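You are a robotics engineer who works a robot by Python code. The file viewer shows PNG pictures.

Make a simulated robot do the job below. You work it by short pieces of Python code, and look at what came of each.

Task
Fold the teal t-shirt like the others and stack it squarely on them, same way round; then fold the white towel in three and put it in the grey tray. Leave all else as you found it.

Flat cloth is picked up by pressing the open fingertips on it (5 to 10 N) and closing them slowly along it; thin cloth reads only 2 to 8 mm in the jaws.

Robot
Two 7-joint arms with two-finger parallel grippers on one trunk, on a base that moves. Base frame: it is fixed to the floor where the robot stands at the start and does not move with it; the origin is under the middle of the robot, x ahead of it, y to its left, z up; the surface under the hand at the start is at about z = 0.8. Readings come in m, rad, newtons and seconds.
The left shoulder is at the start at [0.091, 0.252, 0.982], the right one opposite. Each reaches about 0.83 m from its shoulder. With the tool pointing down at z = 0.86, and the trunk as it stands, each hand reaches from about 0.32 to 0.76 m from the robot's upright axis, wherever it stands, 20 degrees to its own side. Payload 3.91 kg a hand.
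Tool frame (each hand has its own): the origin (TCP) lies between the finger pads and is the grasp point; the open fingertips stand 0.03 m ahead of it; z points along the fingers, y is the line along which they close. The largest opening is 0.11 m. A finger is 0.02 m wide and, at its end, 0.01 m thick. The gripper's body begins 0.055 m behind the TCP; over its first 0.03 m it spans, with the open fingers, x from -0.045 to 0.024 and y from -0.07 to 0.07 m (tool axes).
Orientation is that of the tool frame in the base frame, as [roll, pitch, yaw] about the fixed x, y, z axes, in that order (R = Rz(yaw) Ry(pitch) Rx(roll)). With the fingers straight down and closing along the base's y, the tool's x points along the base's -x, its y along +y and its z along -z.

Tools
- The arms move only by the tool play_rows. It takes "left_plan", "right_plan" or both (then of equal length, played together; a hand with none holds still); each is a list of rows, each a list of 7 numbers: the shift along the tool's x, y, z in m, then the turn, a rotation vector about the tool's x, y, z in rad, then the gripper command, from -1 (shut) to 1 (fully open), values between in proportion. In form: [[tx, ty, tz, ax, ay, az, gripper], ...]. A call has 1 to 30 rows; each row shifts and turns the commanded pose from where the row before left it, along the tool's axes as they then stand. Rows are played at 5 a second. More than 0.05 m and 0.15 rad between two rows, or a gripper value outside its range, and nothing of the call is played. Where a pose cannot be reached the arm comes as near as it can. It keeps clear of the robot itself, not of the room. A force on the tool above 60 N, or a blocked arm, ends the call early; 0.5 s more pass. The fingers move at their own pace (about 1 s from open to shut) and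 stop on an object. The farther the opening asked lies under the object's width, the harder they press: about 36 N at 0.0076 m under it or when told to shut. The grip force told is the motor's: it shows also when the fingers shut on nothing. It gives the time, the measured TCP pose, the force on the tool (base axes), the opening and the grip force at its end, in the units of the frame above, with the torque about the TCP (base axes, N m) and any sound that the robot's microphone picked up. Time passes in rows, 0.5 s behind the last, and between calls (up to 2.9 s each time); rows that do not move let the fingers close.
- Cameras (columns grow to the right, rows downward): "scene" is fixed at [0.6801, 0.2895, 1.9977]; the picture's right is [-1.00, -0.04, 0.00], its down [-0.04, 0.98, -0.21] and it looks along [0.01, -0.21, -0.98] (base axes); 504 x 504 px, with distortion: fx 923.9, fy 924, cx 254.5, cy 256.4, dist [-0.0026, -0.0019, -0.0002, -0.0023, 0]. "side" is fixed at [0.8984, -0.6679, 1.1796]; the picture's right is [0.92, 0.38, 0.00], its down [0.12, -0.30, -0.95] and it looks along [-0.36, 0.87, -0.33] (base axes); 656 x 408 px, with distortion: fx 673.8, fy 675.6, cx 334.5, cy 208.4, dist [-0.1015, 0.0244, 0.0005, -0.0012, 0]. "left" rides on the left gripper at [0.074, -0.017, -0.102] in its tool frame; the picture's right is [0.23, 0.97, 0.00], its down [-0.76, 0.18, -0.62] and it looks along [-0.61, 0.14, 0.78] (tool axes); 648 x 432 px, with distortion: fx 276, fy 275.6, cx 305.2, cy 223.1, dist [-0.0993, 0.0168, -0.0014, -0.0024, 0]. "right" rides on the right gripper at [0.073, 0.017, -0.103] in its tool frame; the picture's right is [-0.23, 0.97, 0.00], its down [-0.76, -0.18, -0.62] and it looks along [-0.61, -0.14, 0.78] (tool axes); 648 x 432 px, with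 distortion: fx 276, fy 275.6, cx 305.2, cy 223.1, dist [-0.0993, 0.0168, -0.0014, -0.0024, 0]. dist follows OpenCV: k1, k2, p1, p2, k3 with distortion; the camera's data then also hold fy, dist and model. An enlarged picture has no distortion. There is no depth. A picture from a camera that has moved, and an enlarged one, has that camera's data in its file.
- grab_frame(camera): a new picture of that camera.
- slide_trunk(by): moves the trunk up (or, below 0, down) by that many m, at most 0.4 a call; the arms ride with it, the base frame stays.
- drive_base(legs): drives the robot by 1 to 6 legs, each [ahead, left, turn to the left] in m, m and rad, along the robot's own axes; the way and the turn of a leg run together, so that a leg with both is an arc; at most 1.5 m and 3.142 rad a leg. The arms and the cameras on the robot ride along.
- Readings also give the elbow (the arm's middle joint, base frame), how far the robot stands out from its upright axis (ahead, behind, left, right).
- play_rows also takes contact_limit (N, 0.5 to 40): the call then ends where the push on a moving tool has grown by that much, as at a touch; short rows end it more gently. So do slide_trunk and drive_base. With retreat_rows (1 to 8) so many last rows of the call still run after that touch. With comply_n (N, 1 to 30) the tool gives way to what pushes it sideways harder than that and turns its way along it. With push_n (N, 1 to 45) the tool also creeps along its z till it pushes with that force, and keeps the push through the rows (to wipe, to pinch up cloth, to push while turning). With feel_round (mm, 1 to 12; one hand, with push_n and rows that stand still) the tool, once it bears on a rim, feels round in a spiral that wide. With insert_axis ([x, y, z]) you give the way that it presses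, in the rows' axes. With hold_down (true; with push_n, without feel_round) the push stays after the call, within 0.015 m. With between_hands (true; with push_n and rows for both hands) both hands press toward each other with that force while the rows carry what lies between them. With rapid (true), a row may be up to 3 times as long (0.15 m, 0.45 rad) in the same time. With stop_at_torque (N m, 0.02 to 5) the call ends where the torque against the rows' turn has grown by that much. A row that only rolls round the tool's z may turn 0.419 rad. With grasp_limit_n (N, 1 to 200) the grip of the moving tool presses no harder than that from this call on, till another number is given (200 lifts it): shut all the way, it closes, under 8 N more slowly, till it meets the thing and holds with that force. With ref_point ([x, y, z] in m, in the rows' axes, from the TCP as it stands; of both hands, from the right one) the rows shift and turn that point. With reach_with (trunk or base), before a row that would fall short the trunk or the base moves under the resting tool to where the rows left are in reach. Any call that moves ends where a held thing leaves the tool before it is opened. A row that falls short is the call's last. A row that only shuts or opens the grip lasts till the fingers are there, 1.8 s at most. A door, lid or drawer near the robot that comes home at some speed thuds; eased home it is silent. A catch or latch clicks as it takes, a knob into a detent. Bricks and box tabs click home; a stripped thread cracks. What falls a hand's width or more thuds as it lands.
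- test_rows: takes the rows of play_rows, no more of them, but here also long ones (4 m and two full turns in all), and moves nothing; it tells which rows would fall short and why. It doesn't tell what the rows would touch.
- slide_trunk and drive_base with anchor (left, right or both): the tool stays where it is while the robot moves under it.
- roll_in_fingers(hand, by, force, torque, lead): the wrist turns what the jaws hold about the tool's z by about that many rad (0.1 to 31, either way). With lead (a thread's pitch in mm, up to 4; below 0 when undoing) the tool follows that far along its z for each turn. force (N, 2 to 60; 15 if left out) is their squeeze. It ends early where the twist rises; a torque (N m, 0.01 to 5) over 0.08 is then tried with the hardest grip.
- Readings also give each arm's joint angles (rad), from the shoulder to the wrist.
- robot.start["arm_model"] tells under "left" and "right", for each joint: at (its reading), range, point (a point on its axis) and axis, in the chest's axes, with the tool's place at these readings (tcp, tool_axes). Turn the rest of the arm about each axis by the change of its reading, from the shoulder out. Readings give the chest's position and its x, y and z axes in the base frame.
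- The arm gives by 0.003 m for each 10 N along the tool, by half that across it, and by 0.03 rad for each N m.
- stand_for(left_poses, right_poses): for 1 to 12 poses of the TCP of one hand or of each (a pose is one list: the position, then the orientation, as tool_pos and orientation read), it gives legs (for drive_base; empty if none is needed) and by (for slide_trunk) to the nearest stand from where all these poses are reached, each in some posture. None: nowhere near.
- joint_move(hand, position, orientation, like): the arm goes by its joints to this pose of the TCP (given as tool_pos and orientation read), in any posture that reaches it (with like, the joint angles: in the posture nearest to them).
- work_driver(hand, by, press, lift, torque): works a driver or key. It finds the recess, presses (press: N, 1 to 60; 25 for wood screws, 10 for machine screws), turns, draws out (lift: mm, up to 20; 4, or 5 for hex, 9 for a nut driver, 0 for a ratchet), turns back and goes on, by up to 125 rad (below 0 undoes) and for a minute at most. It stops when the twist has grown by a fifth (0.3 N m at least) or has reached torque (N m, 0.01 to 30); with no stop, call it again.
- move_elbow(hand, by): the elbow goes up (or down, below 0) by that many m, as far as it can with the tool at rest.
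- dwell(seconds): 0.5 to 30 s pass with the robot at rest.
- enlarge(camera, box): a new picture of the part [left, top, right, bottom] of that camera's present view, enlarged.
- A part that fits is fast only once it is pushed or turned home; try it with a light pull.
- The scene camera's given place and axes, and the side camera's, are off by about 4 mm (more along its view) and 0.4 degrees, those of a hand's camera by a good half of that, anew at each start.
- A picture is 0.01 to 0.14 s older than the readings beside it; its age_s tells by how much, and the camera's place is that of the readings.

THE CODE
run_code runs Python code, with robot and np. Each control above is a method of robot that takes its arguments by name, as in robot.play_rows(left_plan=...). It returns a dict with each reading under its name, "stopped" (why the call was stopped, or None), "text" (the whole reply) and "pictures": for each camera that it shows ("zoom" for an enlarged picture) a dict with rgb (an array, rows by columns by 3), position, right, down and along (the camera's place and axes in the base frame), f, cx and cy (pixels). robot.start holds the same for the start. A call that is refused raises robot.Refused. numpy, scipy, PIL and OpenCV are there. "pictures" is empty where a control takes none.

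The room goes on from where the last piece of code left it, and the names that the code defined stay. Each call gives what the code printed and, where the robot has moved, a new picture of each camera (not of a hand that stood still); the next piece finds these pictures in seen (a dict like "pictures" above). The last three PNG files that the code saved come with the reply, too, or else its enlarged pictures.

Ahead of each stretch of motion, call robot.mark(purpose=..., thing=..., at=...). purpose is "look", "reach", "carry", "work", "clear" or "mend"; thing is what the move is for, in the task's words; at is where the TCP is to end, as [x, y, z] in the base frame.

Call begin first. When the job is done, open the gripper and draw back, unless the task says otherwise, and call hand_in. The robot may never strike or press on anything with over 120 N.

Request:
begin()

```text
The code runs in /workdir/runs/start0.
time_s: 0.0
left_tool_pos: [0.433, 0.2467, 0.9861]
left_orientation: [3.136, 0.006, -3.141]
left_contact_force: [0.0, 0.0, 0.0]
left_moment: [0.0, 0.0, 0.0]
left_opening: 0.1099
left_gripper_force: 0.1
left_joint angles: [2.744, 0.939, -1.59, 2.021, 2.032, -1.799, 1.131]
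left_elbow: [0.2822, 0.503, 1.094]
right_tool_pos: [0.561, -0.2457, 1.0287]
right_orientation: [3.137, 0.0, 3.135]
right_contact_force: [0.0, 0.0, 0.0]
right_moment: [0.0, 0.0, 0.0]
right_opening: 0.1099
right_gripper_force: 0.0
right_joint angles: [2.752, 0.663, -1.689, 1.415, -1.175, 1.843, -2.353]
right_elbow: [0.334, -0.4332, 1.1239]
trunk travel left (down, up): [-0.241, 0.273]
robot x, y, heading: [0.0021, 0.0038, -0.003]
stands out: [0.61, 0.32, 0.57, 0.5]
chest position: [0.0755, 0.0, 0.9945]
chest axes: [[0.8019, 0.0, -0.5974], [0.0, 1.0, 0.0], [0.5974, 0.0, 0.8019]]
at 0 s; pictures: scene, right, left, side
```

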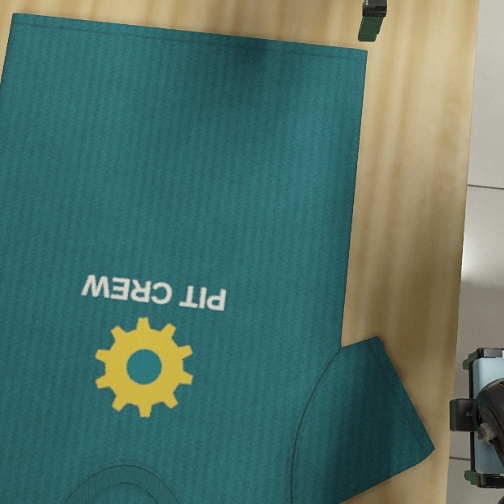

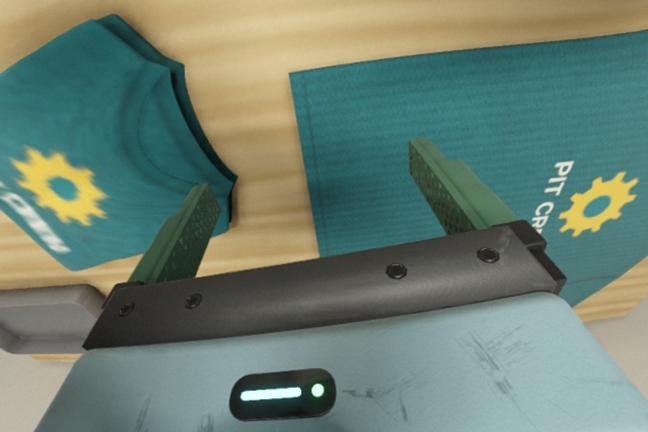

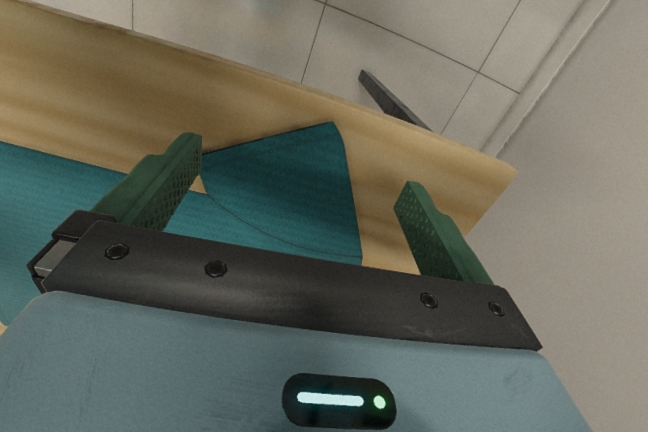

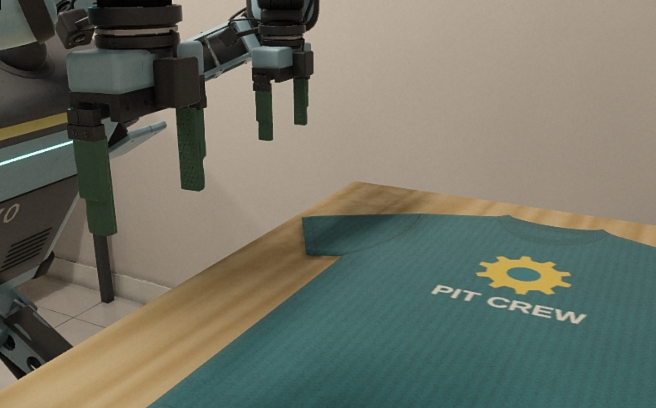

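```python
import json, os
from PIL import Image
print(robot.start.keys())
for k,v in robot.start.items():
    if k not in ('pictures','text'): print(k, v)
for c,p in robot.start['pictures'].items():
    print(c, {k:(v if k!='rgb' else v.shape) for k,v in p.items()})
print([m for m in dir(robot) if not m.startswith('_')])
print(os.getcwd(), os.listdir('.'))
```

```text
dict_keys(['stopped', 'text', 'time_s', 'left_tool_pos', 'left_orientation', 'left_contact_force', 'left_moment', 'left_opening', 'left_gripper_force', 'left_joint angles', 'left_elbow', 'right_tool_pos', 'right_orientation', 'right_contact_force', 'right_moment', 'right_opening', 'right_gripper_force', 'right_joint angles', 'right_elbow', 'trunk travel left (down, up)', 'robot x, y, heading', 'stands out', 'chest position', 'chest axes', 'pictures', 'arm_model'])
stopped None
time_s 0.0
left_tool_pos [0.433, 0.2467, 0.9861]
left_orientation [3.136, 0.006, -3.141]
left_contact_force [0.0, 0.0, 0.0]
left_moment [0.0, 0.0, 0.0]
left_opening 0.1099
left_gripper_force 0.1
left_joint angles [2.744, 0.939, -1.59, 2.021, 2.032, -1.799, 1.131]
left_elbow [0.2822, 0.503, 1.094]
right_tool_pos [0.561, -0.2457, 1.0287]
right_orientation [3.137, 0.0, 3.135]
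right_contact_force [0.0, 0.0, 0.0]
right_moment [0.0, 0.0, 0.0]
right_opening 0.1099
right_gripper_force 0.0
right_joint angles [2.752, 0.663, -1.689, 1.415, -1.175, 1.843, -2.353]
right_elbow [0.334, -0.4332, 1.1239]
trunk travel left (down, up) [-0.241, 0.273]
robot x, y, heading [0.0021, 0.0038, -0.003]
stands out [0.61, 0.32, 0.57, 0.5]
chest position [0.0755, 0.0, 0.9945]
chest axes [[0.8019, 0.0, -0.5974], [0.0, 1.0, 0.0], [0.5974, 0.0, 0.8019]]
arm_model {'left': {'at': [2.74383, 0.93951, -1.59034, 2.02039, 2.03226, -1.79856, 1.13045], 'range': [[-1.15192, 2.96706], [-0.40143, 2.56563], [-2.56563, 2.56563], [0.03491, 2.51327], [-2.86234, 2.86234], [-2.00713, 2.00713], [-3.00197, 3.00197]], 'point': [[0.02, 0.182, 0.0], [0.02, 0.252, 0.0], [0.0428, 0.3326, 0.0543], [0.106, 0.5029, 0.2032], [0.136, 0.4303, 0.2694], [0.1775, 0.246, 0.3586], [0.2106, 0.2463, 0.3147]], 'axis': [[0.0, -1.0, 0.0], [-0.9219, 0.0, 0.3874], [-0.2286, -0.8072, -0.5441], [0.9156, 0.0115, -0.4018], [-0.1984, 0.8823, -0.4269], [-0.7208, -0.4265, -0.5464], [-0.6022, -0.0052, 0.7983]], 'slides': [False, False, False, False, False, False, False], 'tcp': [0.2919, 0.247, 0.2069], 'tool_axes': [[-0.7984, -0.0002, -0.6022], [-0.0032, 1.0, 0.004], [0.6022, 0.0052, -0.7983]]}, 'right': {'at': [2.75204, 0.6627, -1.69018, 1.41546, -1.17461, 1.84254, -2.35201], 'range': [[-1.15192, 2.96706], [-0.40143, 2.56563], [-2.56563, 2.56563], [0.03491, 2.51327], [-2.86234, 2.86234], [-2.00713, 2.00713], [-3.00197, 3.00197]], 'point': [[0.02, -0.182, 0.0], [0.02, -0.252, 0.0], [0.0499, -0.3134, 0.0728], [0.1299, -0.4333, 0.2583], [0.175, -0.3885, 0.3391], [0.2553, -0.2468, 0.4699], [0.2882, -0.2465, 0.4258]], 'axis': [[0.0, -1.0, 0.0], [0.9251, 0.0, -0.3798], [0.2994, -0.6152, 0.7293], [-0.8906, 0.0939, 0.4449], [0.3844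, 0.6782, 0.6264], [-0.5678, 0.7086, -0.4188], [0.598, 0.0055, -0.8015]], 'slides': [False, False, False, False, False, False, False], 'tcp': [0.3689, -0.2457, 0.3176], 'tool_axes': [[-0.8015, 0.0064, -0.598], [0.0018, 1.0, 0.0083], [0.598, 0.0055, -0.8015]]}}
scene {'position': array([0.6801, 0.2895, 1.9977]), 'right': array([-0.9992, -0.0393,  0.    ]), 'down': array([-0.0385,  0.9772, -0.2087]), 'along': array([ 0.0082, -0.2086, -0.978 ]), 'f': 923.9, 'cx': 254.5, 'cy': 256.4, 'fy': 924.0, 'dist': array([-0.0026, -0.0019, -0.0002, -0.0023,  0.    ]), 'model': 'radial', 'age_s': 0.043, 'rgb': (504, 504, 3)}
right {'position': array([ 0.4876, -0.2295,  1.1316]), 'right': array([0.2349, 0.972 , 0.0068]), 'down': array([ 0.7594, -0.1879,  0.6228]), 'along': array([ 0.6066, -0.1412, -0.7823]), 'f': 276.0, 'cx': 305.2, 'cy': 223.1, 'fy': 275.6, 'dist': array([-0.0993,  0.0168, -0.0014, -0.0024,  0.    ]), 'model': 'radial', 'age_s': 0.029, 'rgb': (432, 648, 3)}
left {'position': array([0.3581, 0.2288, 1.0874]), 'right': array([-0.2258,  0.9742,  0.0049]), 'down': array([0.758 , 0.1726, 0.6291]), 'along': array([ 0.612 ,  0.1457, -0.7773]), 'f': 276.0, 'cx': 305.2, 'cy': 223.1, 'fy': 275.6, 'dist': array([-0.0993,  0.0168, -0.0014, -0.0024,  0.    ]), 'model': 'radial', 'age_s': 0.043, 'rgb': (432, 648, 3)}
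side {'position': array([ 0.8984, -0.6679,  1.1796]), 'right': array([0.9238, 0.383 , 0.    ]), 'down': array([ 0.1246, -0.3006, -0.9456]), 'along': array([-0.3621,  0.8735, -0.3254]), 'f': 673.8, 'cx': 334.5, 'cy': 208.4, 'fy': 675.6, 'dist': array([-0.1015,  0.0244,  0.0005, -0.0012,  0.    ]), 'model': 'radial', 'age_s': 0.05, 'rgb': (408, 656, 3)}
['Refused', 'start']
/workdir/runs/start0 ['now.json', '.link', '.new', '.mark', '.shown', 'printed.txt', 'pics']
at 0 s; pictures: none, as the robot has not moved
```

```python
import cv2
from scipy.spatial.transform import Rotation as Rot
def KD(p):
    K=np.array([[p['f'],0,p['cx']],[0,p.get('fy',p['f']),p['cy']],[0,0,1.]])
    D=np.array(p.get('dist',np.zeros(5)),float)
    return K,D
def Rcam(p): return np.array([p['right'],p['down'],p['along']],float)
def ray(p,uv):
    K,D=KD(p)
    n=cv2.undistortPointsIter(np.array(uv,float).reshape(-1,1,2),K,D,None,None,(cv2.TERM_CRITERIA_COUNT|cv2.TERM_CRITERIA_EPS,100,1e-9)).reshape(-1,2)
    d=np.c_[n,np.ones(len(n))]@Rcam(p)
    return d/np.linalg.norm(d,axis=1,keepdims=True)
def px2w(p,uv,z=0.8):
    d=ray(p,uv); o=np.array(p['position'],float)
    t=(z-o[2])/d[:,2]
    return o+d*t[:,None]
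def w2px(p,P):
    P=np.array(P,float).reshape(-1,3); K,D=KD(p)
    c=(P-np.array(p['position']))@Rcam(p).T
    x=c[:,0]/c[:,2]; y=c[:,1]/c[:,2]; r2=x*x+y*y
    k1,k2,p1,p2,k3=D
    f=1+k1*r2+k2*r2**2+k3*r2**3
    xd=x*f+2*p1*x*y+p2*(r2+2*x*x); yd=y*f+p1*(r2+2*y*y)+2*p2*x*y
    uv=np.c_[K[0,0]*xd+K[0,2],K[1,1]*yd+K[1,2]]
    uv[(c[:,2]<=0.01)|(r2>3.5)]=-1e4
    return uv
def ortho(p,xr=(0.2,1.4),yr=(-1.2,0.7),z=0.8,s=500,grid=0.1):
    # picture: up = +x, left = +y
    H=int((xr[1]-xr[0])*s); W=int((yr[1]-yr[0])*s)
    X=xr[1]-(np.arange(H)+.5)/s; Y=yr[1]-(np.arange(W)+.5)/s
    XX,YY=np.meshgrid(X,Y,indexing='ij')
    uv=w2px(p,np.c_[XX.ravel(),YY.ravel(),np.full(XX.size,z)]).reshape(H,W,2).astype(np.float32)
    im=cv2.remap(np.ascontiguousarray(p['rgb']),uv[...,0],uv[...,1],cv2.INTER_CUBIC)
    if grid:
        ov=im.copy()
        for x in np.arange(np.ceil(xr[0]/grid)*grid,xr[1],grid):
            r=int((xr[1]-x)*s); cv2.line(ov,(0,r),(W,r),(255,255,255),1)
        for y in np.arange(np.ceil(yr[0]/grid)*grid,yr[1],grid):
            c=int((yr[1]-y)*s); cv2.line(ov,(c,0),(c,H),(255,255,255),1)
        im=cv2.addWeighted(im,0.75,ov,0.25,0)
        for x in np.arange(np.ceil(xr[0]/grid)*grid,xr[1],grid):
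            r=int((xr[1]-x)*s); cv2.putText(im,'%.2f'%x,(2,r-2),0,0.4,(255,60,60),1)
        for y in np.arange(np.ceil(yr[0]/grid)*grid,yr[1],grid):
            c=int((yr[1]-y)*s); cv2.putText(im,'%.2f'%y,(c+2,12),0,0.4,(255,60,60),1)
    return im
def save(im,n): Image.fromarray(np.asarray(im)).save(n+'.png')
def tri(obs):
    A=np.zeros((3,3)); b=np.zeros(3)
    for p,uv in obs:
        d=ray(p,[uv])[0]; M=np.eye(3)-np.outer(d,d); A+=M; b+=M@np.array(p['position'])
    X=np.linalg.solve(A,b)
    return X,[np.round(w2px(p,X)[0]-np.array(uv),1) for p,uv in obs]
P0=robot.start['pictures']
save(ortho(P0['scene'],xr=(0.2,1.2),yr=(-0.5,0.6),s=800),'o_scene')
save(ortho(P0['right'],xr=(0.2,1.5),yr=(-1.4,0.6),s=550),'o_right')
save(ortho(P0['side'],xr=(0.2,1.3),yr=(-0.5,0.7),s=700),'o_side')
print(px2w(P0['scene'],[(14,14),(367,51),(341,348),(377,337),(434,451),(144,367)]))
print(tri([(P0['scene'],(144,367)),(P0['side'],(523,274))]))
print(tri([(P0['scene'],(434,451)),(P0['side'],(303,217)),(P0['left'],(334,122))]))
print(tri([(P0['scene'],(377,337)),(P0['side'],(305,255)),(P0['left'],(203,153))]))
print(tri([(P0['scene'],(367,51)),(P0['right'],(289,72))]))
```

```text
[[ 1.04051282 -0.30005593  0.8       ]
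 [ 0.54493484 -0.26429853  0.8       ]
 [ 0.57305396  0.15115949  0.8       ]
 [ 0.52645604  0.1349988   0.8       ]
 [ 0.45219633  0.27756648  0.8       ]
 [ 0.8269602   0.185632    0.8       ]]
(array([0.82250628, 0.18561997, 0.80553887]), [array([ 3. , -0.3]), array([ 2.9, -0. ])])
(array([0.44872405, 0.27973745, 0.80225757]), [array([3.1, 1.8]), array([-0.2,  1.1]), array([-2.3,  3.6])])
(array([0.51918946, 0.14068133, 0.79729907]), [array([5.2, 4.8]), array([1.2, 3.1]), array([-5.6,  4.3])])
(array([ 0.54041937, -0.25996841,  0.80139046]), [array([3.3, 2.6]), array([-1.7,  5.4])])
at 0 s; pictures: o_scene.png, o_right.png, o_side.png
```

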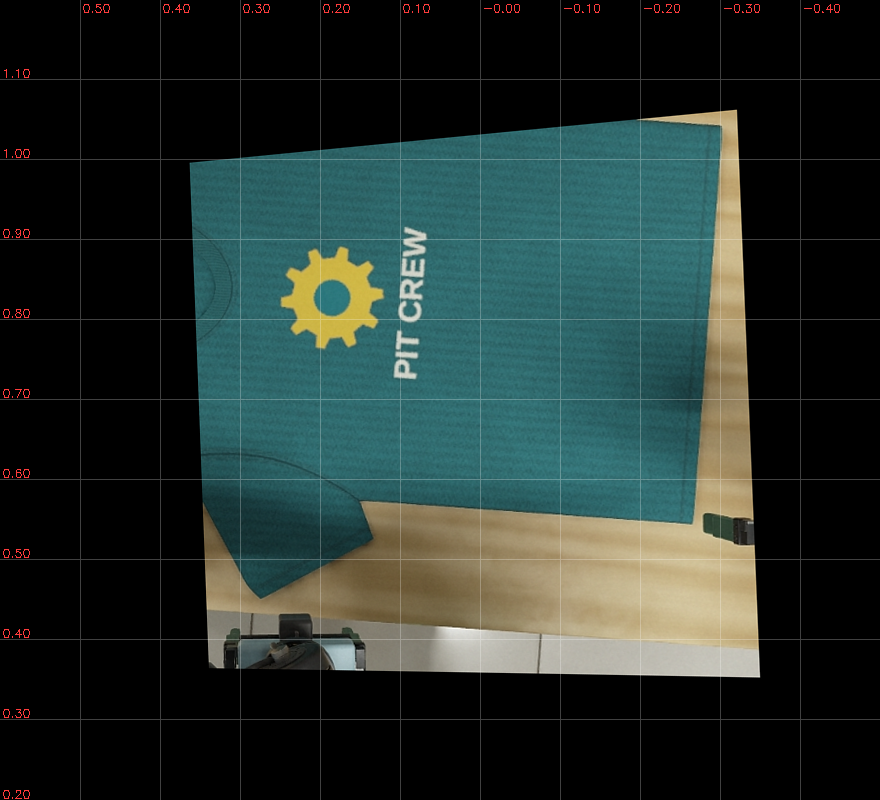

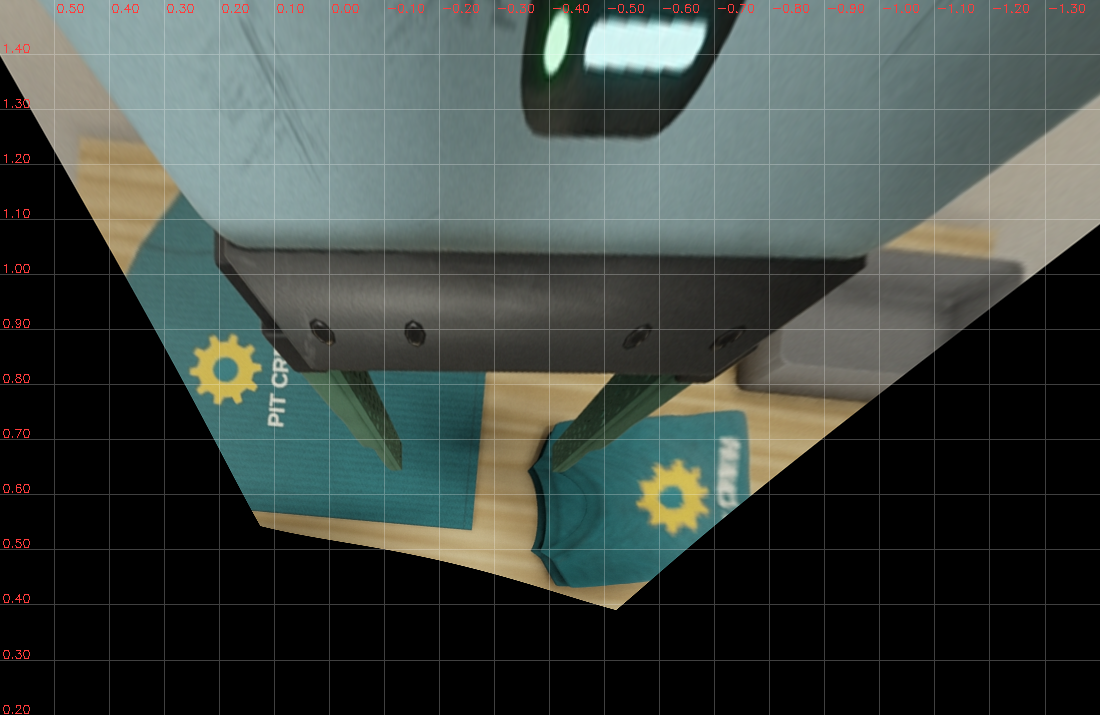

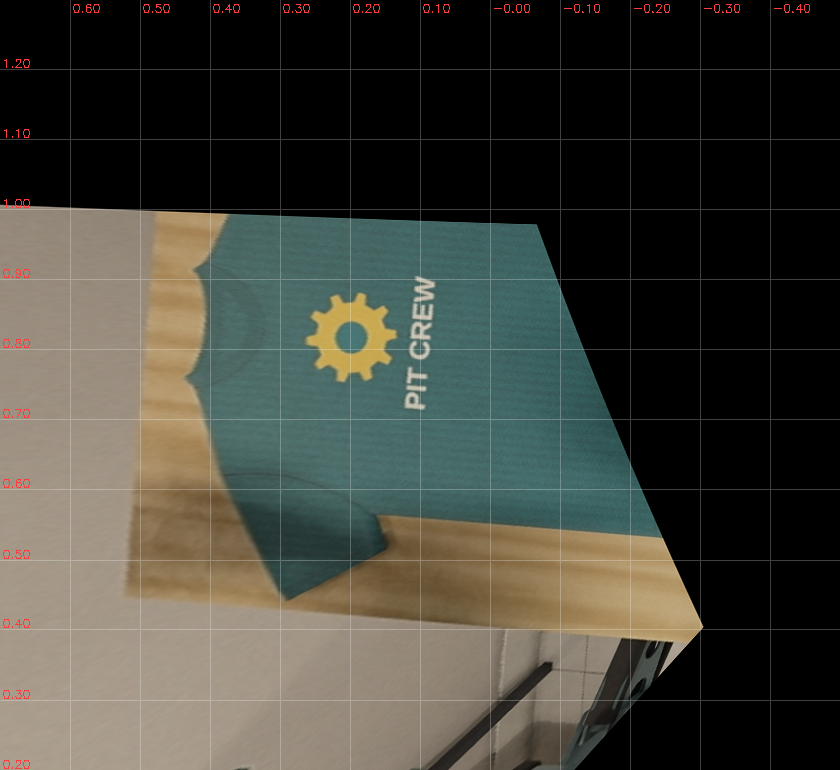

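```python
r1=robot.enlarge(camera='right',box=[0,0,280,280])
r2=robot.enlarge(camera='side',box=[440,170,656,330])
r3=robot.enlarge(camera='side',box=[0,100,260,408])
for i,r in enumerate((r1,r2,r3)):
    save(r['pictures']['zoom']['rgb'],'z%d'%i)
    print({k:(v if k!='rgb' else v.shape) for k,v in r['pictures']['zoom'].items()})
```

```text
{'position': array([ 0.4876, -0.2295,  1.1316]), 'right': array([0.2349, 0.972 , 0.0068]), 'down': array([ 0.7594, -0.1879,  0.6228]), 'along': array([ 0.6066, -0.1412, -0.7823]), 'f': 374.3, 'cx': 558.7, 'cy': 348.4, 'age_s': 0.029, 'rgb': (436, 648, 3)}
{'position': array([ 0.8984, -0.6679,  1.1796]), 'right': array([0.9238, 0.383 , 0.    ]), 'down': array([ 0.1246, -0.3006, -0.9456]), 'along': array([-0.3621,  0.8735, -0.3254]), 'f': 1691.9, 'cx': -211.1, 'cy': 98.7, 'age_s': 0.05, 'rgb': (412, 656, 3)}
{'position': array([ 0.8984, -0.6679,  1.1796]), 'right': array([0.9238, 0.383 , 0.    ]), 'down': array([ 0.1246, -0.3006, -0.9456]), 'along': array([-0.3621,  0.8735, -0.3254]), 'f': 876.2, 'cx': 448.9, 'cy': 144.4, 'age_s': 0.05, 'rgb': (412, 656, 3)}
at 0 s; pictures: z0.png, z1.png, z2.png
```

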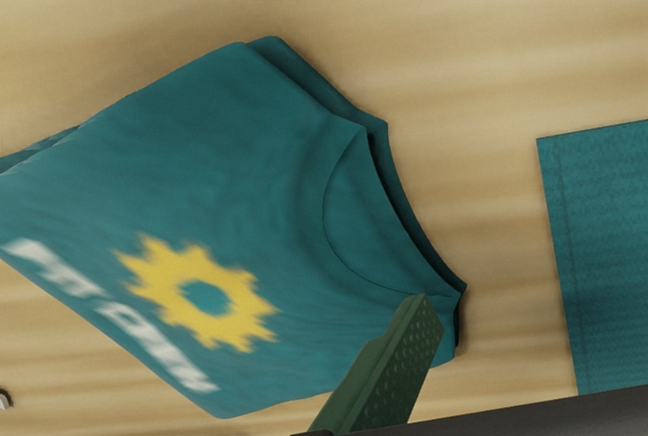

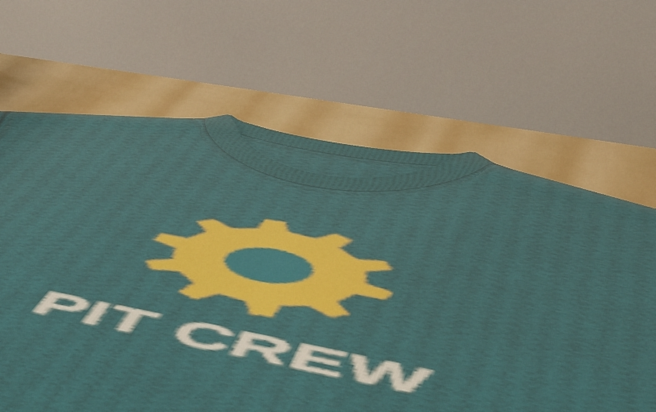

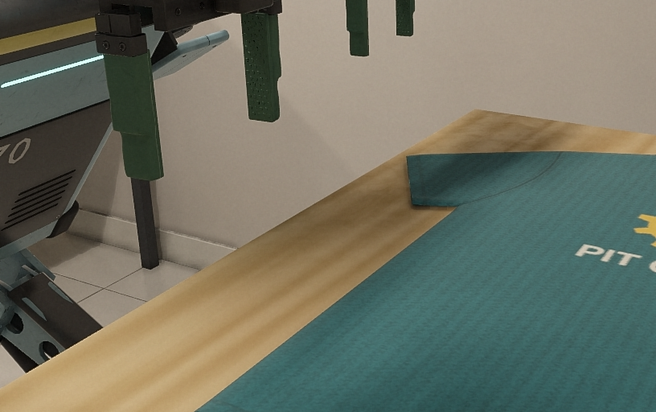

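```python
def yellow(im):
    im=im.astype(int); return ((im[...,0]>150)&(im[...,1]>130)&(im[...,2]<115)&(im[...,0]-im[...,2]>85)&(im[...,1]-im[...,2]>75))
for z in (0.8,0.82,0.84):
    o=ortho(P0['right'],xr=(0.35,0.85),yr=(-0.85,-0.25),z=z,s=1500,grid=0.05)
    if z==0.84: save(o,'st84')
    if z==0.82: save(o,'st82')
o=ortho(P0['left'],xr=(0.3,0.8),yr=(-0.2,0.7),z=0.803,s=1000,grid=0.05); save(o,'ol')
def Rtool(yaw_turn=0,tilt=(0,0,0)):
    R=Rot.from_euler('xyz',[np.pi,0,np.pi])
    return Rot.from_rotvec(tilt)*Rot.from_euler('z',yaw_turn)*R
def pose(p,R): return list(map(float,p))+list(map(float,R.as_euler('xyz')))
Ry=Rtool(-np.pi/2-0.072)
print(Ry.as_matrix())
for L,Rr in [([[0.70,0.37,0.83]],[[0.655,-0.25,0.83]]),([[0.70,0.37,0.83],[0.78,0.37,1.1],[0.52,0.38,0.84],[0.80,0.36,0.83]],[[0.655,-0.25,0.83],[0.735,-0.25,1.1],[0.475,-0.24,0.84],[0.755,-0.26,0.83]])]:
    r=robot.stand_for(left_poses=[pose(p,Ry) for p in L],right_poses=[pose(p,Ry) for p in Rr]); print(r)
```

```text
[[ 7.19378081e-02  9.97409120e-01  1.22147389e-16]
 [ 9.97409120e-01 -7.19378081e-02 -8.80984065e-18]
 [ 0.00000000e+00  1.22464680e-16 -1.00000000e+00]]
{'stopped': None, 'text': 'legs: [[0.15, 0.0, 0.0]]\nby: 0.0', 'legs': [[0.15, 0.0, 0.0]], 'by': 0.0, 'pictures': {}}
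{'stopped': None, 'text': 'legs: [[0.3, -0.075, 0.0], [0.0, 0.0, -0.262]]\nby: 0.2', 'legs': [[0.3, -0.075, 0.0], [0.0, 0.0, -0.262]], 'by': 0.2, 'pictures': {}}
at 0 s; pictures: scene, side, st82.png, st84.png, ol.png
```

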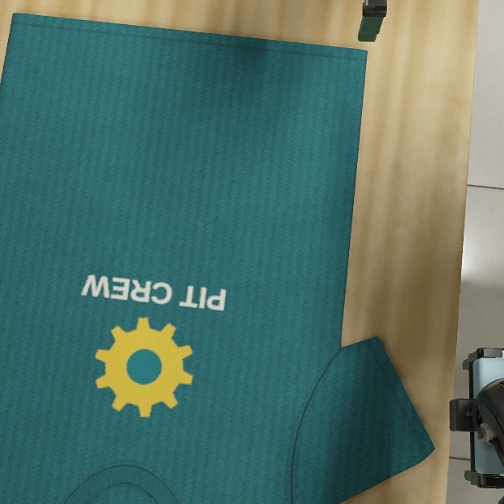

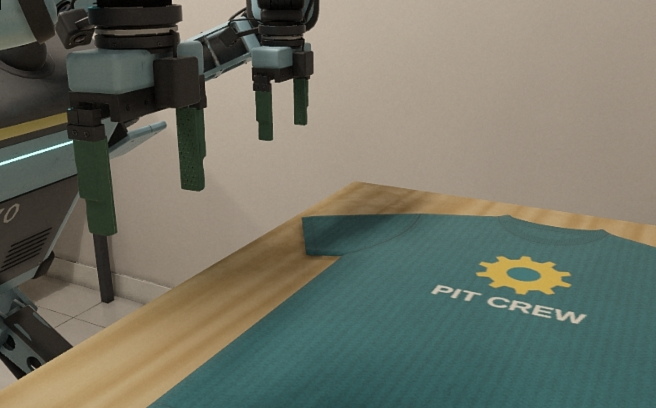

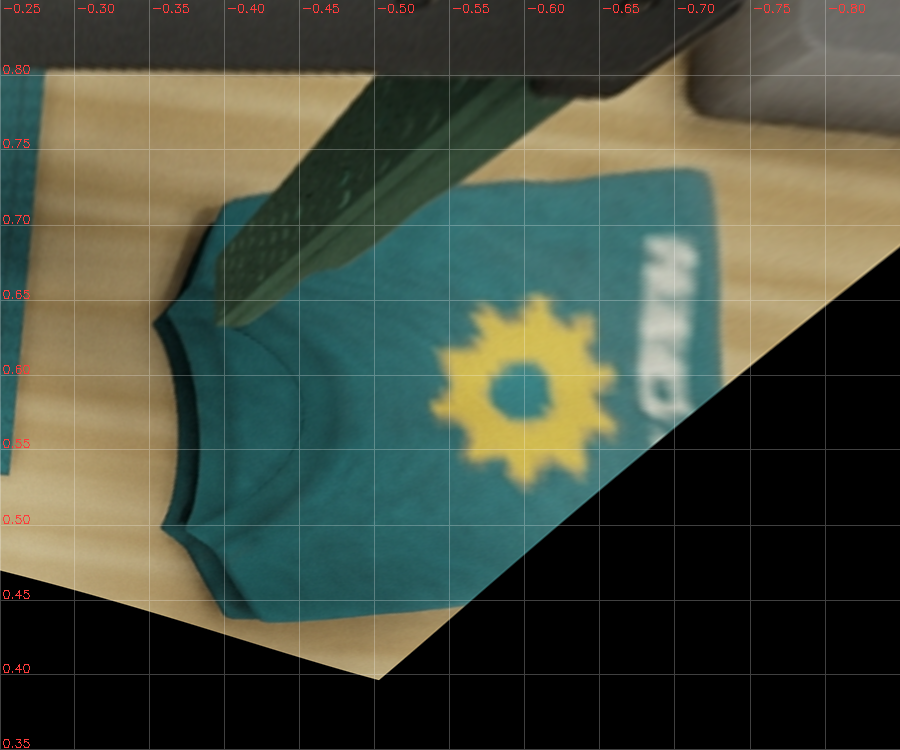

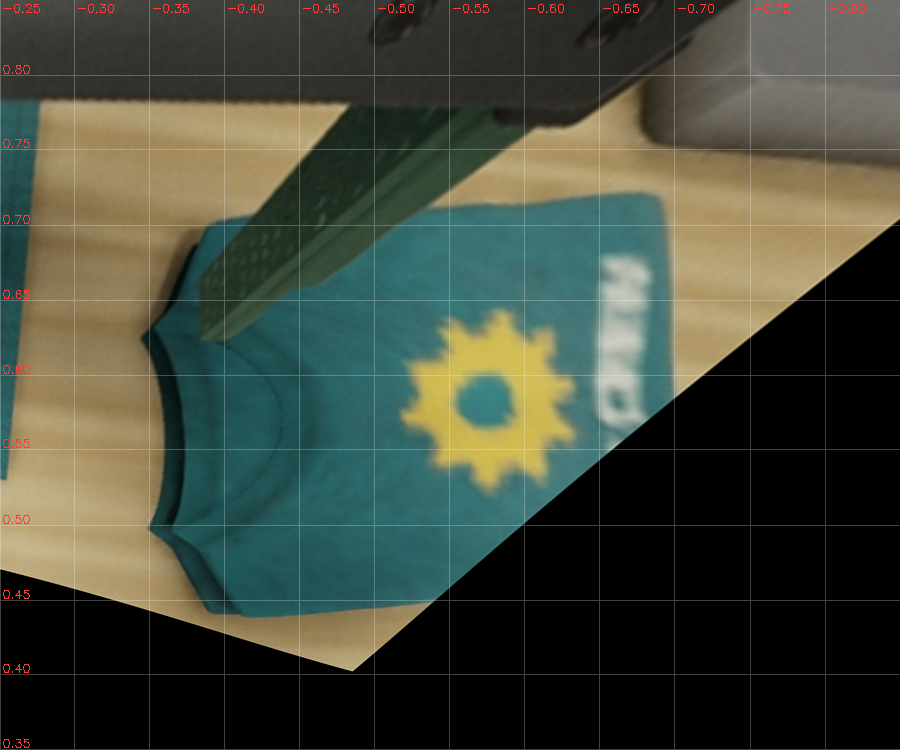

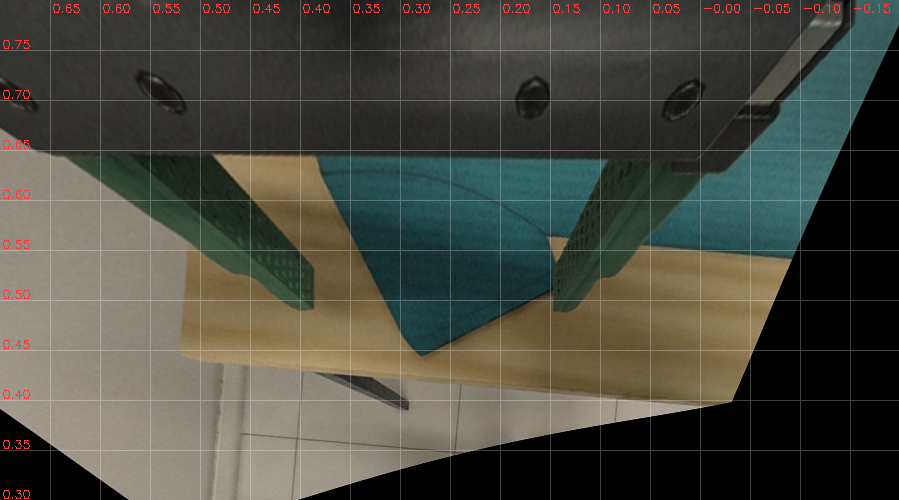

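```python
p=P0['side']
for uv in [(76,175),(76,205),(45,262),(15,298),(70,345),(40,372),(165,125)]:
    d=ray(p,[uv])[0]; o=p['position']
    print(uv,[np.round(o+d*(y-o[1])/d[1],3) for y in (-0.1,0,0.1,0.2)])
# shirt outline from the scene camera
im=P0['scene']['rgb'].astype(int)
def teal(im):
    im=np.asarray(im).astype(int); return (im[...,1]>im[...,0]+12)&(im[...,2]>im[...,0]+12)
m=teal(im)
pts=[]
for r in range(60,330,10):
    c=np.where(m[r,:380])[0].max(); pts.append((c+.5,r))
W=px2w(P0['scene'],pts,0.803); k=np.polyfit(W[:,1],W[:,0],1); print('near side',k,np.degrees(np.arctan(k[0])))
pts=[]
for c in range(25,355,10):
    r=np.where(m[:,c])[0].min(); pts.append((c,r-.5))
W=px2w(P0['scene'],pts,0.803); k=np.polyfit(W[:,0],W[:,1],1); print('hem',k,np.degrees(np.arctan(k[0])))
y=yellow(im)&(np.arange(504)[:,None]>310)&(np.arange(504)[None,:]<220); rr,cc=np.where(y); print('gear',px2w(P0['scene'],np.c_[cc,rr],0.803).mean(0))
print('hem corners',px2w(P0['scene'],[(13.5,13.5),(367,50.5)],0.803))
print('side: HPS',px2w(P0['side'],[(505,215),(603,230),(523,274),(303,217),(305,255),(420,214)],0.803))
print('right: hem, gear',px2w(P0['right'],[(289,72),(597,204)],0.803))
print('table edge scene',px2w(P0['scene'],[(476,5),(447,500)],0.8))
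print('left: ',px2w(P0['left'],[(334,122),(517,172),(0,21)],0.8))
```

```text
(76, 175) [array([ 0.34 , -0.1  ,  0.966]), array([0.241, 0.   , 0.929]), array([0.143, 0.1  , 0.891]), array([0.045, 0.2  , 0.853])]
(76, 205) [array([ 0.334, -0.1  ,  0.929]), array([0.234, 0.   , 0.885]), array([0.135, 0.1  , 0.841]), array([0.035, 0.2  , 0.797])]
(45, 262) [array([ 0.269, -0.1  ,  0.845]), array([0.158, 0.   , 0.786]), array([0.047, 0.1  , 0.727]), array([-0.064,  0.2  ,  0.668])]
(15, 298) [array([ 0.202, -0.1  ,  0.781]), array([0.08 , 0.   , 0.711]), array([-0.043,  0.1  ,  0.641]), array([-0.166,  0.2  ,  0.571])]
(70, 345) [array([ 0.29 , -0.1  ,  0.731]), array([0.183, 0.   , 0.652]), array([0.076, 0.1  , 0.573]), array([-0.032,  0.2  ,  0.494])]
(40, 372) [array([ 0.225, -0.1  ,  0.673]), array([0.106, 0.   , 0.584]), array([-0.012,  0.1  ,  0.495]), array([-0.131,  0.2  ,  0.406])]
(165, 125) [array([ 0.472, -0.1  ,  1.035]), array([ 0.396, -0.   ,  1.009]), array([0.321, 0.1  , 0.984]), array([0.246, 0.2  , 0.958])]
near side [0.07207953 0.56473754] 4.122722798669585
hem [-0.07522308 -0.22330748] -4.301862979674723
gear [0.82717712 0.18546482 0.803     ]
hem corners [[ 1.04037804 -0.29930684  0.803     ]
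 [ 0.545283   -0.26365717  0.803     ]]
side: HPS [[0.75732147 0.42158448 0.803     ]
 [0.91600601 0.40993122 0.803     ]
 [0.81832946 0.18993919 0.803     ]
 [0.44784274 0.28272306 0.803     ]
 [0.51861202 0.13800968 0.803     ]
 [0.62311114 0.37145934 0.803     ]]
right: hem, gear [[ 0.53526588 -0.2565139   0.803     ]
 [ 0.81963609  0.18498734  0.803     ]]
table edge scene [[ 0.39210229 -0.34015082  0.8       ]
 [ 0.43582589  0.33725849  0.8       ]]
left:  [[ 0.44516899  0.28139919  0.8       ]
 [ 0.44661768  0.52143114  0.8       ]
 [ 0.4152506  -0.04130402  0.8       ]]
at 0 s; pictures: none, as the robot has not moved
```

```python
r=robot.enlarge(camera='left',box=[330,0,648,212]); zl=r['pictures']['zoom']; save(zl['rgb'],'zl')
print('skirting floor (left cam)',px2w(P0['left'],[(478,160),(530,90),(590,8)],0.0))
print('skirting floor (side cam)',px2w(P0['side'],[(50,283),(90,295),(130,305)],0.0))
print('leg foot',px2w(P0['side'],[(107,302)],0.0),px2w(P0['left'],[(363,76)],0.0))
AM=robot.start['arm_model']
def fk_all(h,q):
    m=AM[h]; R=np.eye(3); t=np.zeros(3); pts=[]
    for i in range(7):
        a=np.array(m['axis'][i]); p=np.array(m['point'][i])
        pts.append(R@p+t)
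        Ri=Rot.from_rotvec(a/np.linalg.norm(a)*(q[i]-m['at'][i])).as_matrix()
        t=t+R@(p-Ri@p); R=R@Ri
    return R@np.array(m['tcp'])+t, R@np.array(m['tool_axes']).T, np.array(pts)
for h in AM:
    _,_,pts=fk_all(h,AM[h]['at']); print(np.linalg.norm(pts[3]-pts[1]),np.linalg.norm(pts[5]-pts[3]))
    for e in (0.035,0.3,2.51):
        q=list(AM[h]['at']); q[3]=e; _,_,pts=fk_all(h,q); print(e,np.linalg.norm(pts[5]-pts[1]))
```

```text
skirting floor (left cam) [[0.68939983 1.10560796 0.        ]
 [0.36553642 1.14310817 0.        ]
 [0.07587557 1.17528696 0.        ]]
skirting floor (side cam) [[-1.13779465  1.17725647  0.        ]
 [-0.90603144  1.15736359  0.        ]
 [-0.70335518  1.15179383  0.        ]]
leg foot [[-0.80229766  1.13623017  0.        ]] [[0.49876306 0.48277012 0.        ]]
0.3341213103051046 0.30864060005125704
0.035 0.6408997501759718
0.3 0.6417450318864977
2.51 0.2569781233722093
0.33416551288246366 0.3086777769778706
0.035 0.6409907788398264
0.3 0.6418189626074445
2.51 0.25689225874118227
at 0 s; pictures: zl.png
```

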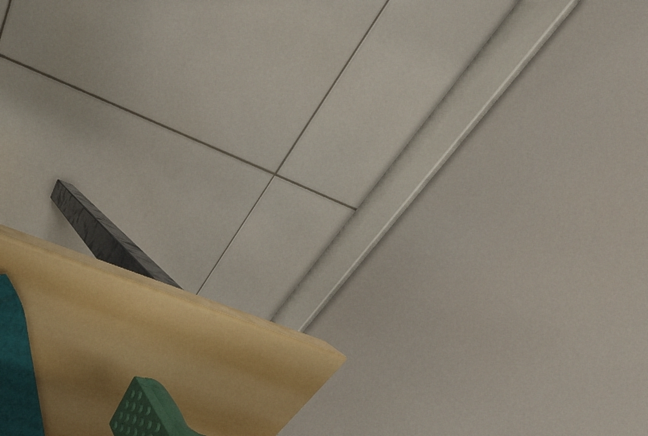

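```python
from scipy.spatial.transform import Slerp
from scipy.interpolate import PchipInterpolator, CubicSpline
S=dict(robot.start)
G={'left':1.0,'right':1.0}
def upd(r):
    for k,v in r.items():
        if k not in('pictures','text'): S[k]=v
    return r
def cur(h): return np.array(S[h+'_tool_pos'],float),Rot.from_euler('xyz',S[h+'_orientation'])
def gcmd(w): return float(np.clip(2*w/0.11-1,-1,1))
def ease(n,a=0.25):
    t=np.linspace(0,1,2001); v=np.minimum(1,np.minimum(t,1-t)/a+0.25); s=np.cumsum(v); s=(s-s[0])/(s[-1]-s[0])
    return np.interp(np.arange(1,n+1)/n,t,s)
def traj(start,wps,n,g0,knots=None,e=True):
    # wps: list of (pos,Rot,grip)
    Pp=np.array([start[0]]+[np.array(w[0],float) for w in wps]); Rs=Rot.concatenate([start[1]]+[w[1] for w in wps]); gs=[g0]+[w[2] for w in wps]
    if knots is None:
        d=np.maximum(np.linalg.norm(np.diff(Pp,axis=0),axis=1)/0.05,(Rs[:-1].inv()*Rs[1:]).magnitude()/0.15)+1e-6
        knots=np.r_[0,np.cumsum(d)]/d.sum()
    s=ease(n) if e else np.arange(1,n+1)/n
    s=np.clip(s,0,knots[-1])
    pos=PchipInterpolator(knots,Pp)(s); rr=Slerp(knots,Rs)(s); gg=np.interp(s,knots,gs)
    return [(pos[i],rr[i],gg[i]) for i in range(n)]
def rows_of(start,T):
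    p,R=start; out=[]
    for q,Q,g in T:
        out.append([float(x) for x in np.r_[R.inv().apply(q-p),(R.inv()*Q).as_rotvec(),np.clip(g,-1,1)]]); p,R=q,Q
    return out
def mk(n,L=None,R=None,knots=None,e=True,start=None):
    kw={}
    for h,w in(('left',L),('right',R)):
        if w is not None:
            st=cur(h) if start is None else start[h]
            rows=rows_of(st,traj(st,w,n,G[h],knots,e)); a=np.array(rows)
            mx=(np.linalg.norm(a[:,:3],axis=1).max(),np.linalg.norm(a[:,3:6],axis=1).max())
            if mx[0]>0.05 or mx[1]>0.15: print('LONG ROWS',h,mx)
            kw[h+'_plan']=rows
    return kw
def show(r):
    print('t',r.get('time_s'),'stopped',r.get('stopped'),'base',r.get('robot x, y, heading'))
    for h in('left','right'):
        if h+'_tool_pos' in r: print(' ',h,r[h+'_tool_pos'],r[h+'_orientation'],'F',r[h+'_contact_force'],'open',r[h+'_opening'],r[h+'_gripper_force'],'q',r[h+'_joint angles'])
    for l in r['text'].split('\n'):
        if not l.startswith(('left_','right_','time_s','trunk travel','robot x','stands out','chest ')): print('  >',l)
def play(kw,**o):
    r=upd(robot.play_rows(**kw,**o))
    for h in('left','right'):
        if h+'_plan' in kw: G[h]=kw[h+'_plan'][-1][6]
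    show(r); return r
def test(L=None,R=None):
    kw={}
    for h,w in(('left',L),('right',R)):
        if w is not None: kw[h+'_plan']=rows_of(cur(h),w)
    print(robot.test_rows(**kw)['text'])
TH=-0.072
U=np.array([np.cos(TH),np.sin(TH),0]); V=np.array([-np.sin(TH),np.cos(TH),0]); Z=np.array([0,0,1.])
O=np.array([0.785,-0.277,0])
def sh(u,v,z): return O+u*U+v*V+z*Z
def Rt(deg): return Rtool(-np.pi/2+TH,-np.radians(deg)*V)   # fingers lean toward +U
print(Rt(25).apply([0,0,1]))
g6=gcmd(0.06)
def seq(v): return [(sh(-0.14,v,0.93),Rt(0),g6),(sh(-0.14,v,0.833),Rt(0),g6),(sh(-0.14,v,0.95),Rt(10),g6),(sh(-0.125,v,1.06),Rt(20),g6),(sh(-0.25,v,0.94),Rt(25),g6),(sh(-0.35,v,0.84),Rt(25),g6)]
test(seq(0.64),seq(0.02))
```

```text
[ 0.42152331 -0.03040223 -0.90630779]
every row is in reach
at 0 s; pictures: scene, side
```

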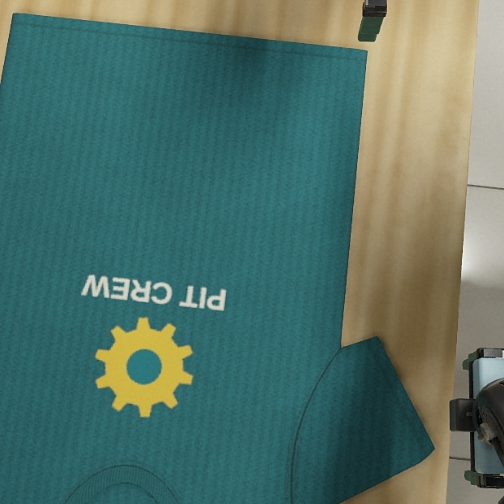

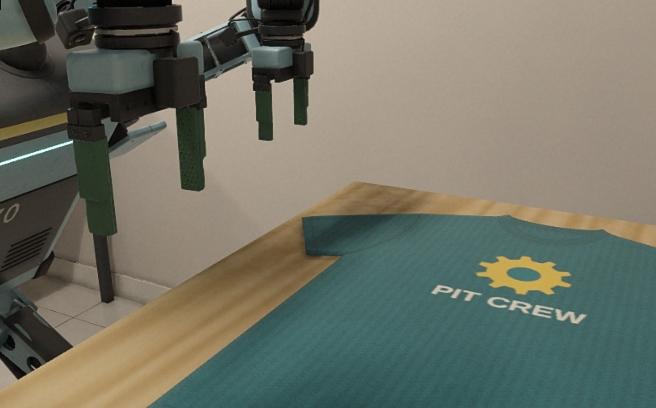

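```python
robot.mark(purpose='reach',thing='teal t-shirt',at=list(sh(-0.142,0.64,0.833)))
kw=mk(16,L=[(sh(-0.142,0.64,0.875),Rt(0),g6)],R=[(sh(-0.142,0.022,0.875),Rt(0),g6)])
r=play(kw)
```

```text
t 3.8 stopped None base [0.0021, 0.0038, -0.003]
  left [0.6892, 0.372, 0.8747] [3.14, 0.0, 1.494] F [0.2, 0.4, 0.1] open 0.061 0.0 q [2.368, 0.569, -1.623, 0.78, 1.641, -1.684, -1.436]
  right [0.6453, -0.2444, 0.8746] [-3.14, 0.0, 1.499] F [-0.5, 0.0, 0.2] open 0.061 0.1 q [2.555, 0.536, -1.936, 1.213, -1.23, 1.51, -0.888]
  > left joints allow a turn about the tool's z of: [1.571, -4.363]
  > right joints allow a turn about the tool's z of: [4.014, -2.094]
at 4 s; pictures: scene, right, left, side
```

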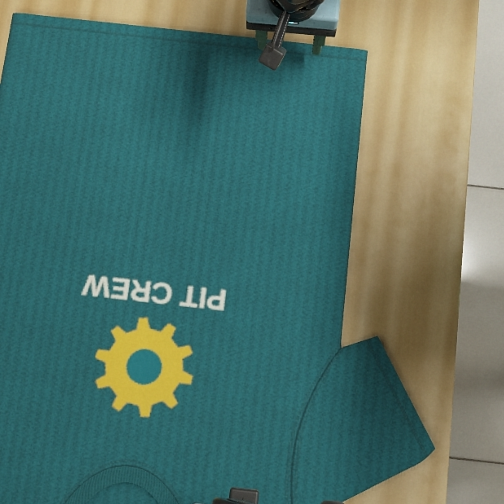

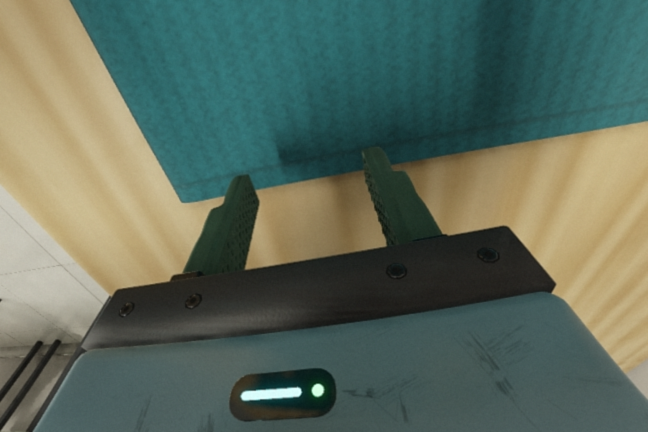

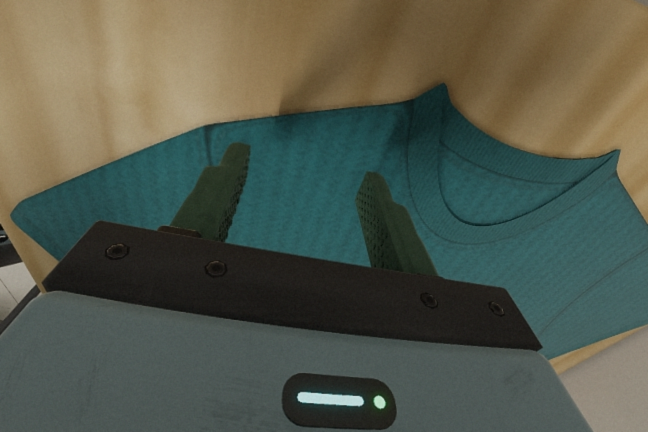

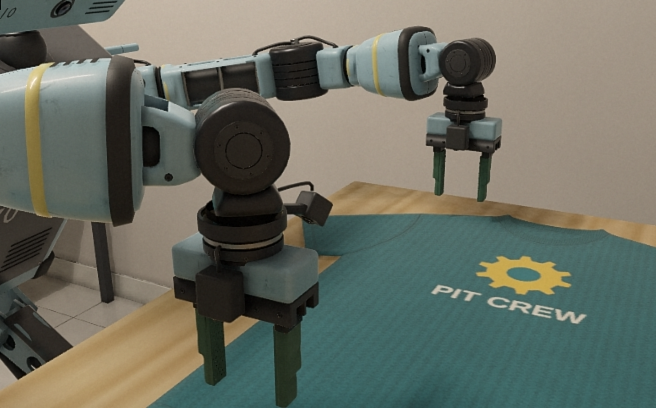

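```python
def fingers_on(h,z=0.803,w=None):
    p,R=cur(h); w=S[h+'_opening'] if w is None else w
    out=[]
    for s in(-1,1):
        c=[p+R.apply([a,s*(w/2+b),0.03]) for a,b in((-.01,0),(.01,0),(.01,.01),(-.01,.01))]
        out.append(np.array(c))
    return out
def oview(p,xr,yr,z=0.803,s=2000,grid=0.05,hands=()):
    o=ortho(p,xr,yr,z,s,grid)
    for h in hands:
        for c in fingers_on(h):
            q=np.c_[(yr[1]-c[:,1])*s,(xr[1]-c[:,0])*s].astype(np.int32); cv2.polylines(o,[q],True,(255,0,0),1)
    return o
save(oview(seen['left'],(0.42,0.95),(0.2,0.5),s=1600,hands=['left']),'a')
save(oview(seen['right'],(0.48,0.85),(-0.35,-0.1),s=2000,hands=['right']),'b')
def inshirt(P): return np.c_[(P-O)@U,(P-O)@V].round(4)
print(inshirt(px2w(seen['left'],[(444,83),(619,150),(205,125),(11,215)],0.803)))
print(inshirt(px2w(seen['right'],[(183,203),(70,0),(647,122)],0.803)))
print(tri([(seen['left'],(444,83)),(seen['side'],(505,215))]), tri([(seen['right'],(183,203)),(P0['right'],(289,72))]))
for h in('left','right'):
    print(h,[w2px(seen[h],c).round(0).tolist() for c in fingers_on(h)])
```

```text
[[-0.0718  0.7011]
 [ 0.0857  0.6982]
 [-0.209   0.6428]
 [-0.3796  0.531 ]]
[[-0.2448  0.0006]
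 [-0.2433  0.1346]
 [ 0.0995 -0.0071]]
(array([0.75992698, 0.42664917, 0.80304688]), [array([-6.3, -0. ]), array([ 2.1, -0.8])]) (array([ 0.53688977, -0.25887852,  0.79847402]), [array([-2.2, -1.9]), array([-1.5,  1.4])])
left [[[249.0, 185.0], [253.0, 152.0], [234.0, 148.0], [231.0, 182.0]], [[354.0, 205.0], [366.0, 176.0], [383.0, 180.0], [370.0, 209.0]]]
right [[[259.0, 203.0], [247.0, 174.0], [230.0, 177.0], [243.0, 207.0]], [[364.0, 183.0], [360.0, 150.0], [379.0, 146.0], [382.0, 179.0]]]
at 4 s; pictures: a.png, b.png
```

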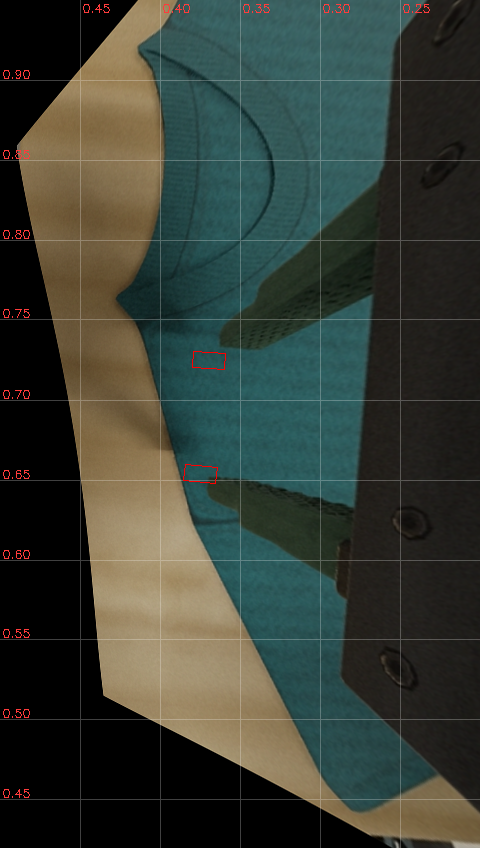

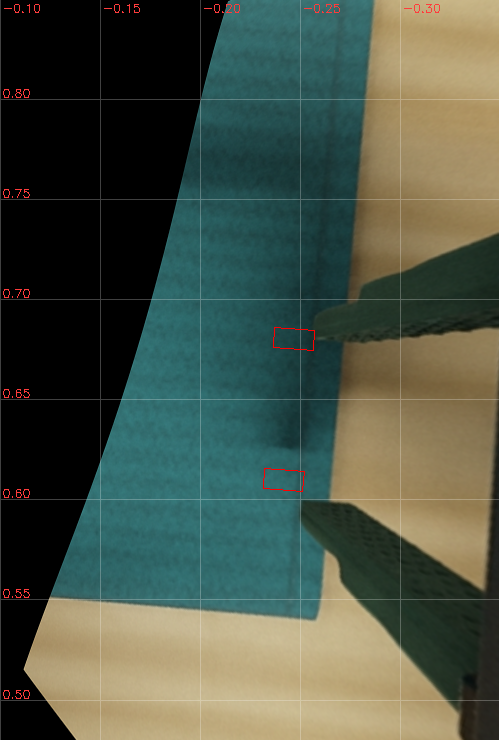

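```python
kw=mk(4,L=[(sh(-0.138,0.638,0.839),Rt(0),g6)],R=[(sh(-0.139,0.019,0.839),Rt(0),g6)])
r=play(kw)
def pinch_rows(w0,nstill=6,step=0.005):
    ws=[w0]*nstill+list(np.arange(w0-step,0.0119,-step))+[0.006,0,0,0]
    return [[0,0,0,0,0,0,gcmd(w)] for w in ws]
robot.mark(purpose='work',thing='teal t-shirt',at=list(sh(-0.138,0.638,0.833)))
pr=pinch_rows(0.06); print(len(pr))
r=play({'left_plan':pr,'right_plan':pr},push_n=7)
```

```text
t 5.6 stopped None base [0.0021, 0.0038, -0.003]
  left [0.6934, 0.3688, 0.8394] [3.14, 0.0, 1.504] F [0.1, 0.1, 0.4] open 0.0602 0.0 q [2.306, 0.565, -1.614, 0.782, 1.621, -1.632, -1.421]
  right [0.6476, -0.2482, 0.8392] [3.141, 0.0, 1.501] F [-0.4, -0.2, 0.3] open 0.061 0.1 q [2.499, 0.546, -1.946, 1.225, -1.264, 1.452, -0.887]
  > left joints allow a turn about the tool's z of: [1.571, -4.363]
  > right joints allow a turn about the tool's z of: [4.014, -2.094]
19
t 19.8 stopped None base [0.0021, 0.0038, -0.003]
  left [0.6933, 0.3687, 0.8372] [3.138, 0.005, 1.504] F [1.2, -0.8, 6.9] open 0.007 4.8 q [2.297, 0.565, -1.606, 0.778, 1.618, -1.627, -1.426]
  right [0.6474, -0.2477, 0.8316] [3.138, -0.003, 1.499] F [-0.2, 0.1, 6.7] open 0.0041 35.6 q [2.484, 0.55, -1.941, 1.23, -1.274, 1.436, -0.881]
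  > left joints allow a turn about the tool's z of: [1.571, -4.363]
  > right joints allow a turn about the tool's z of: [4.014, -2.094]
at 20 s; pictures: scene, right, left, side
```

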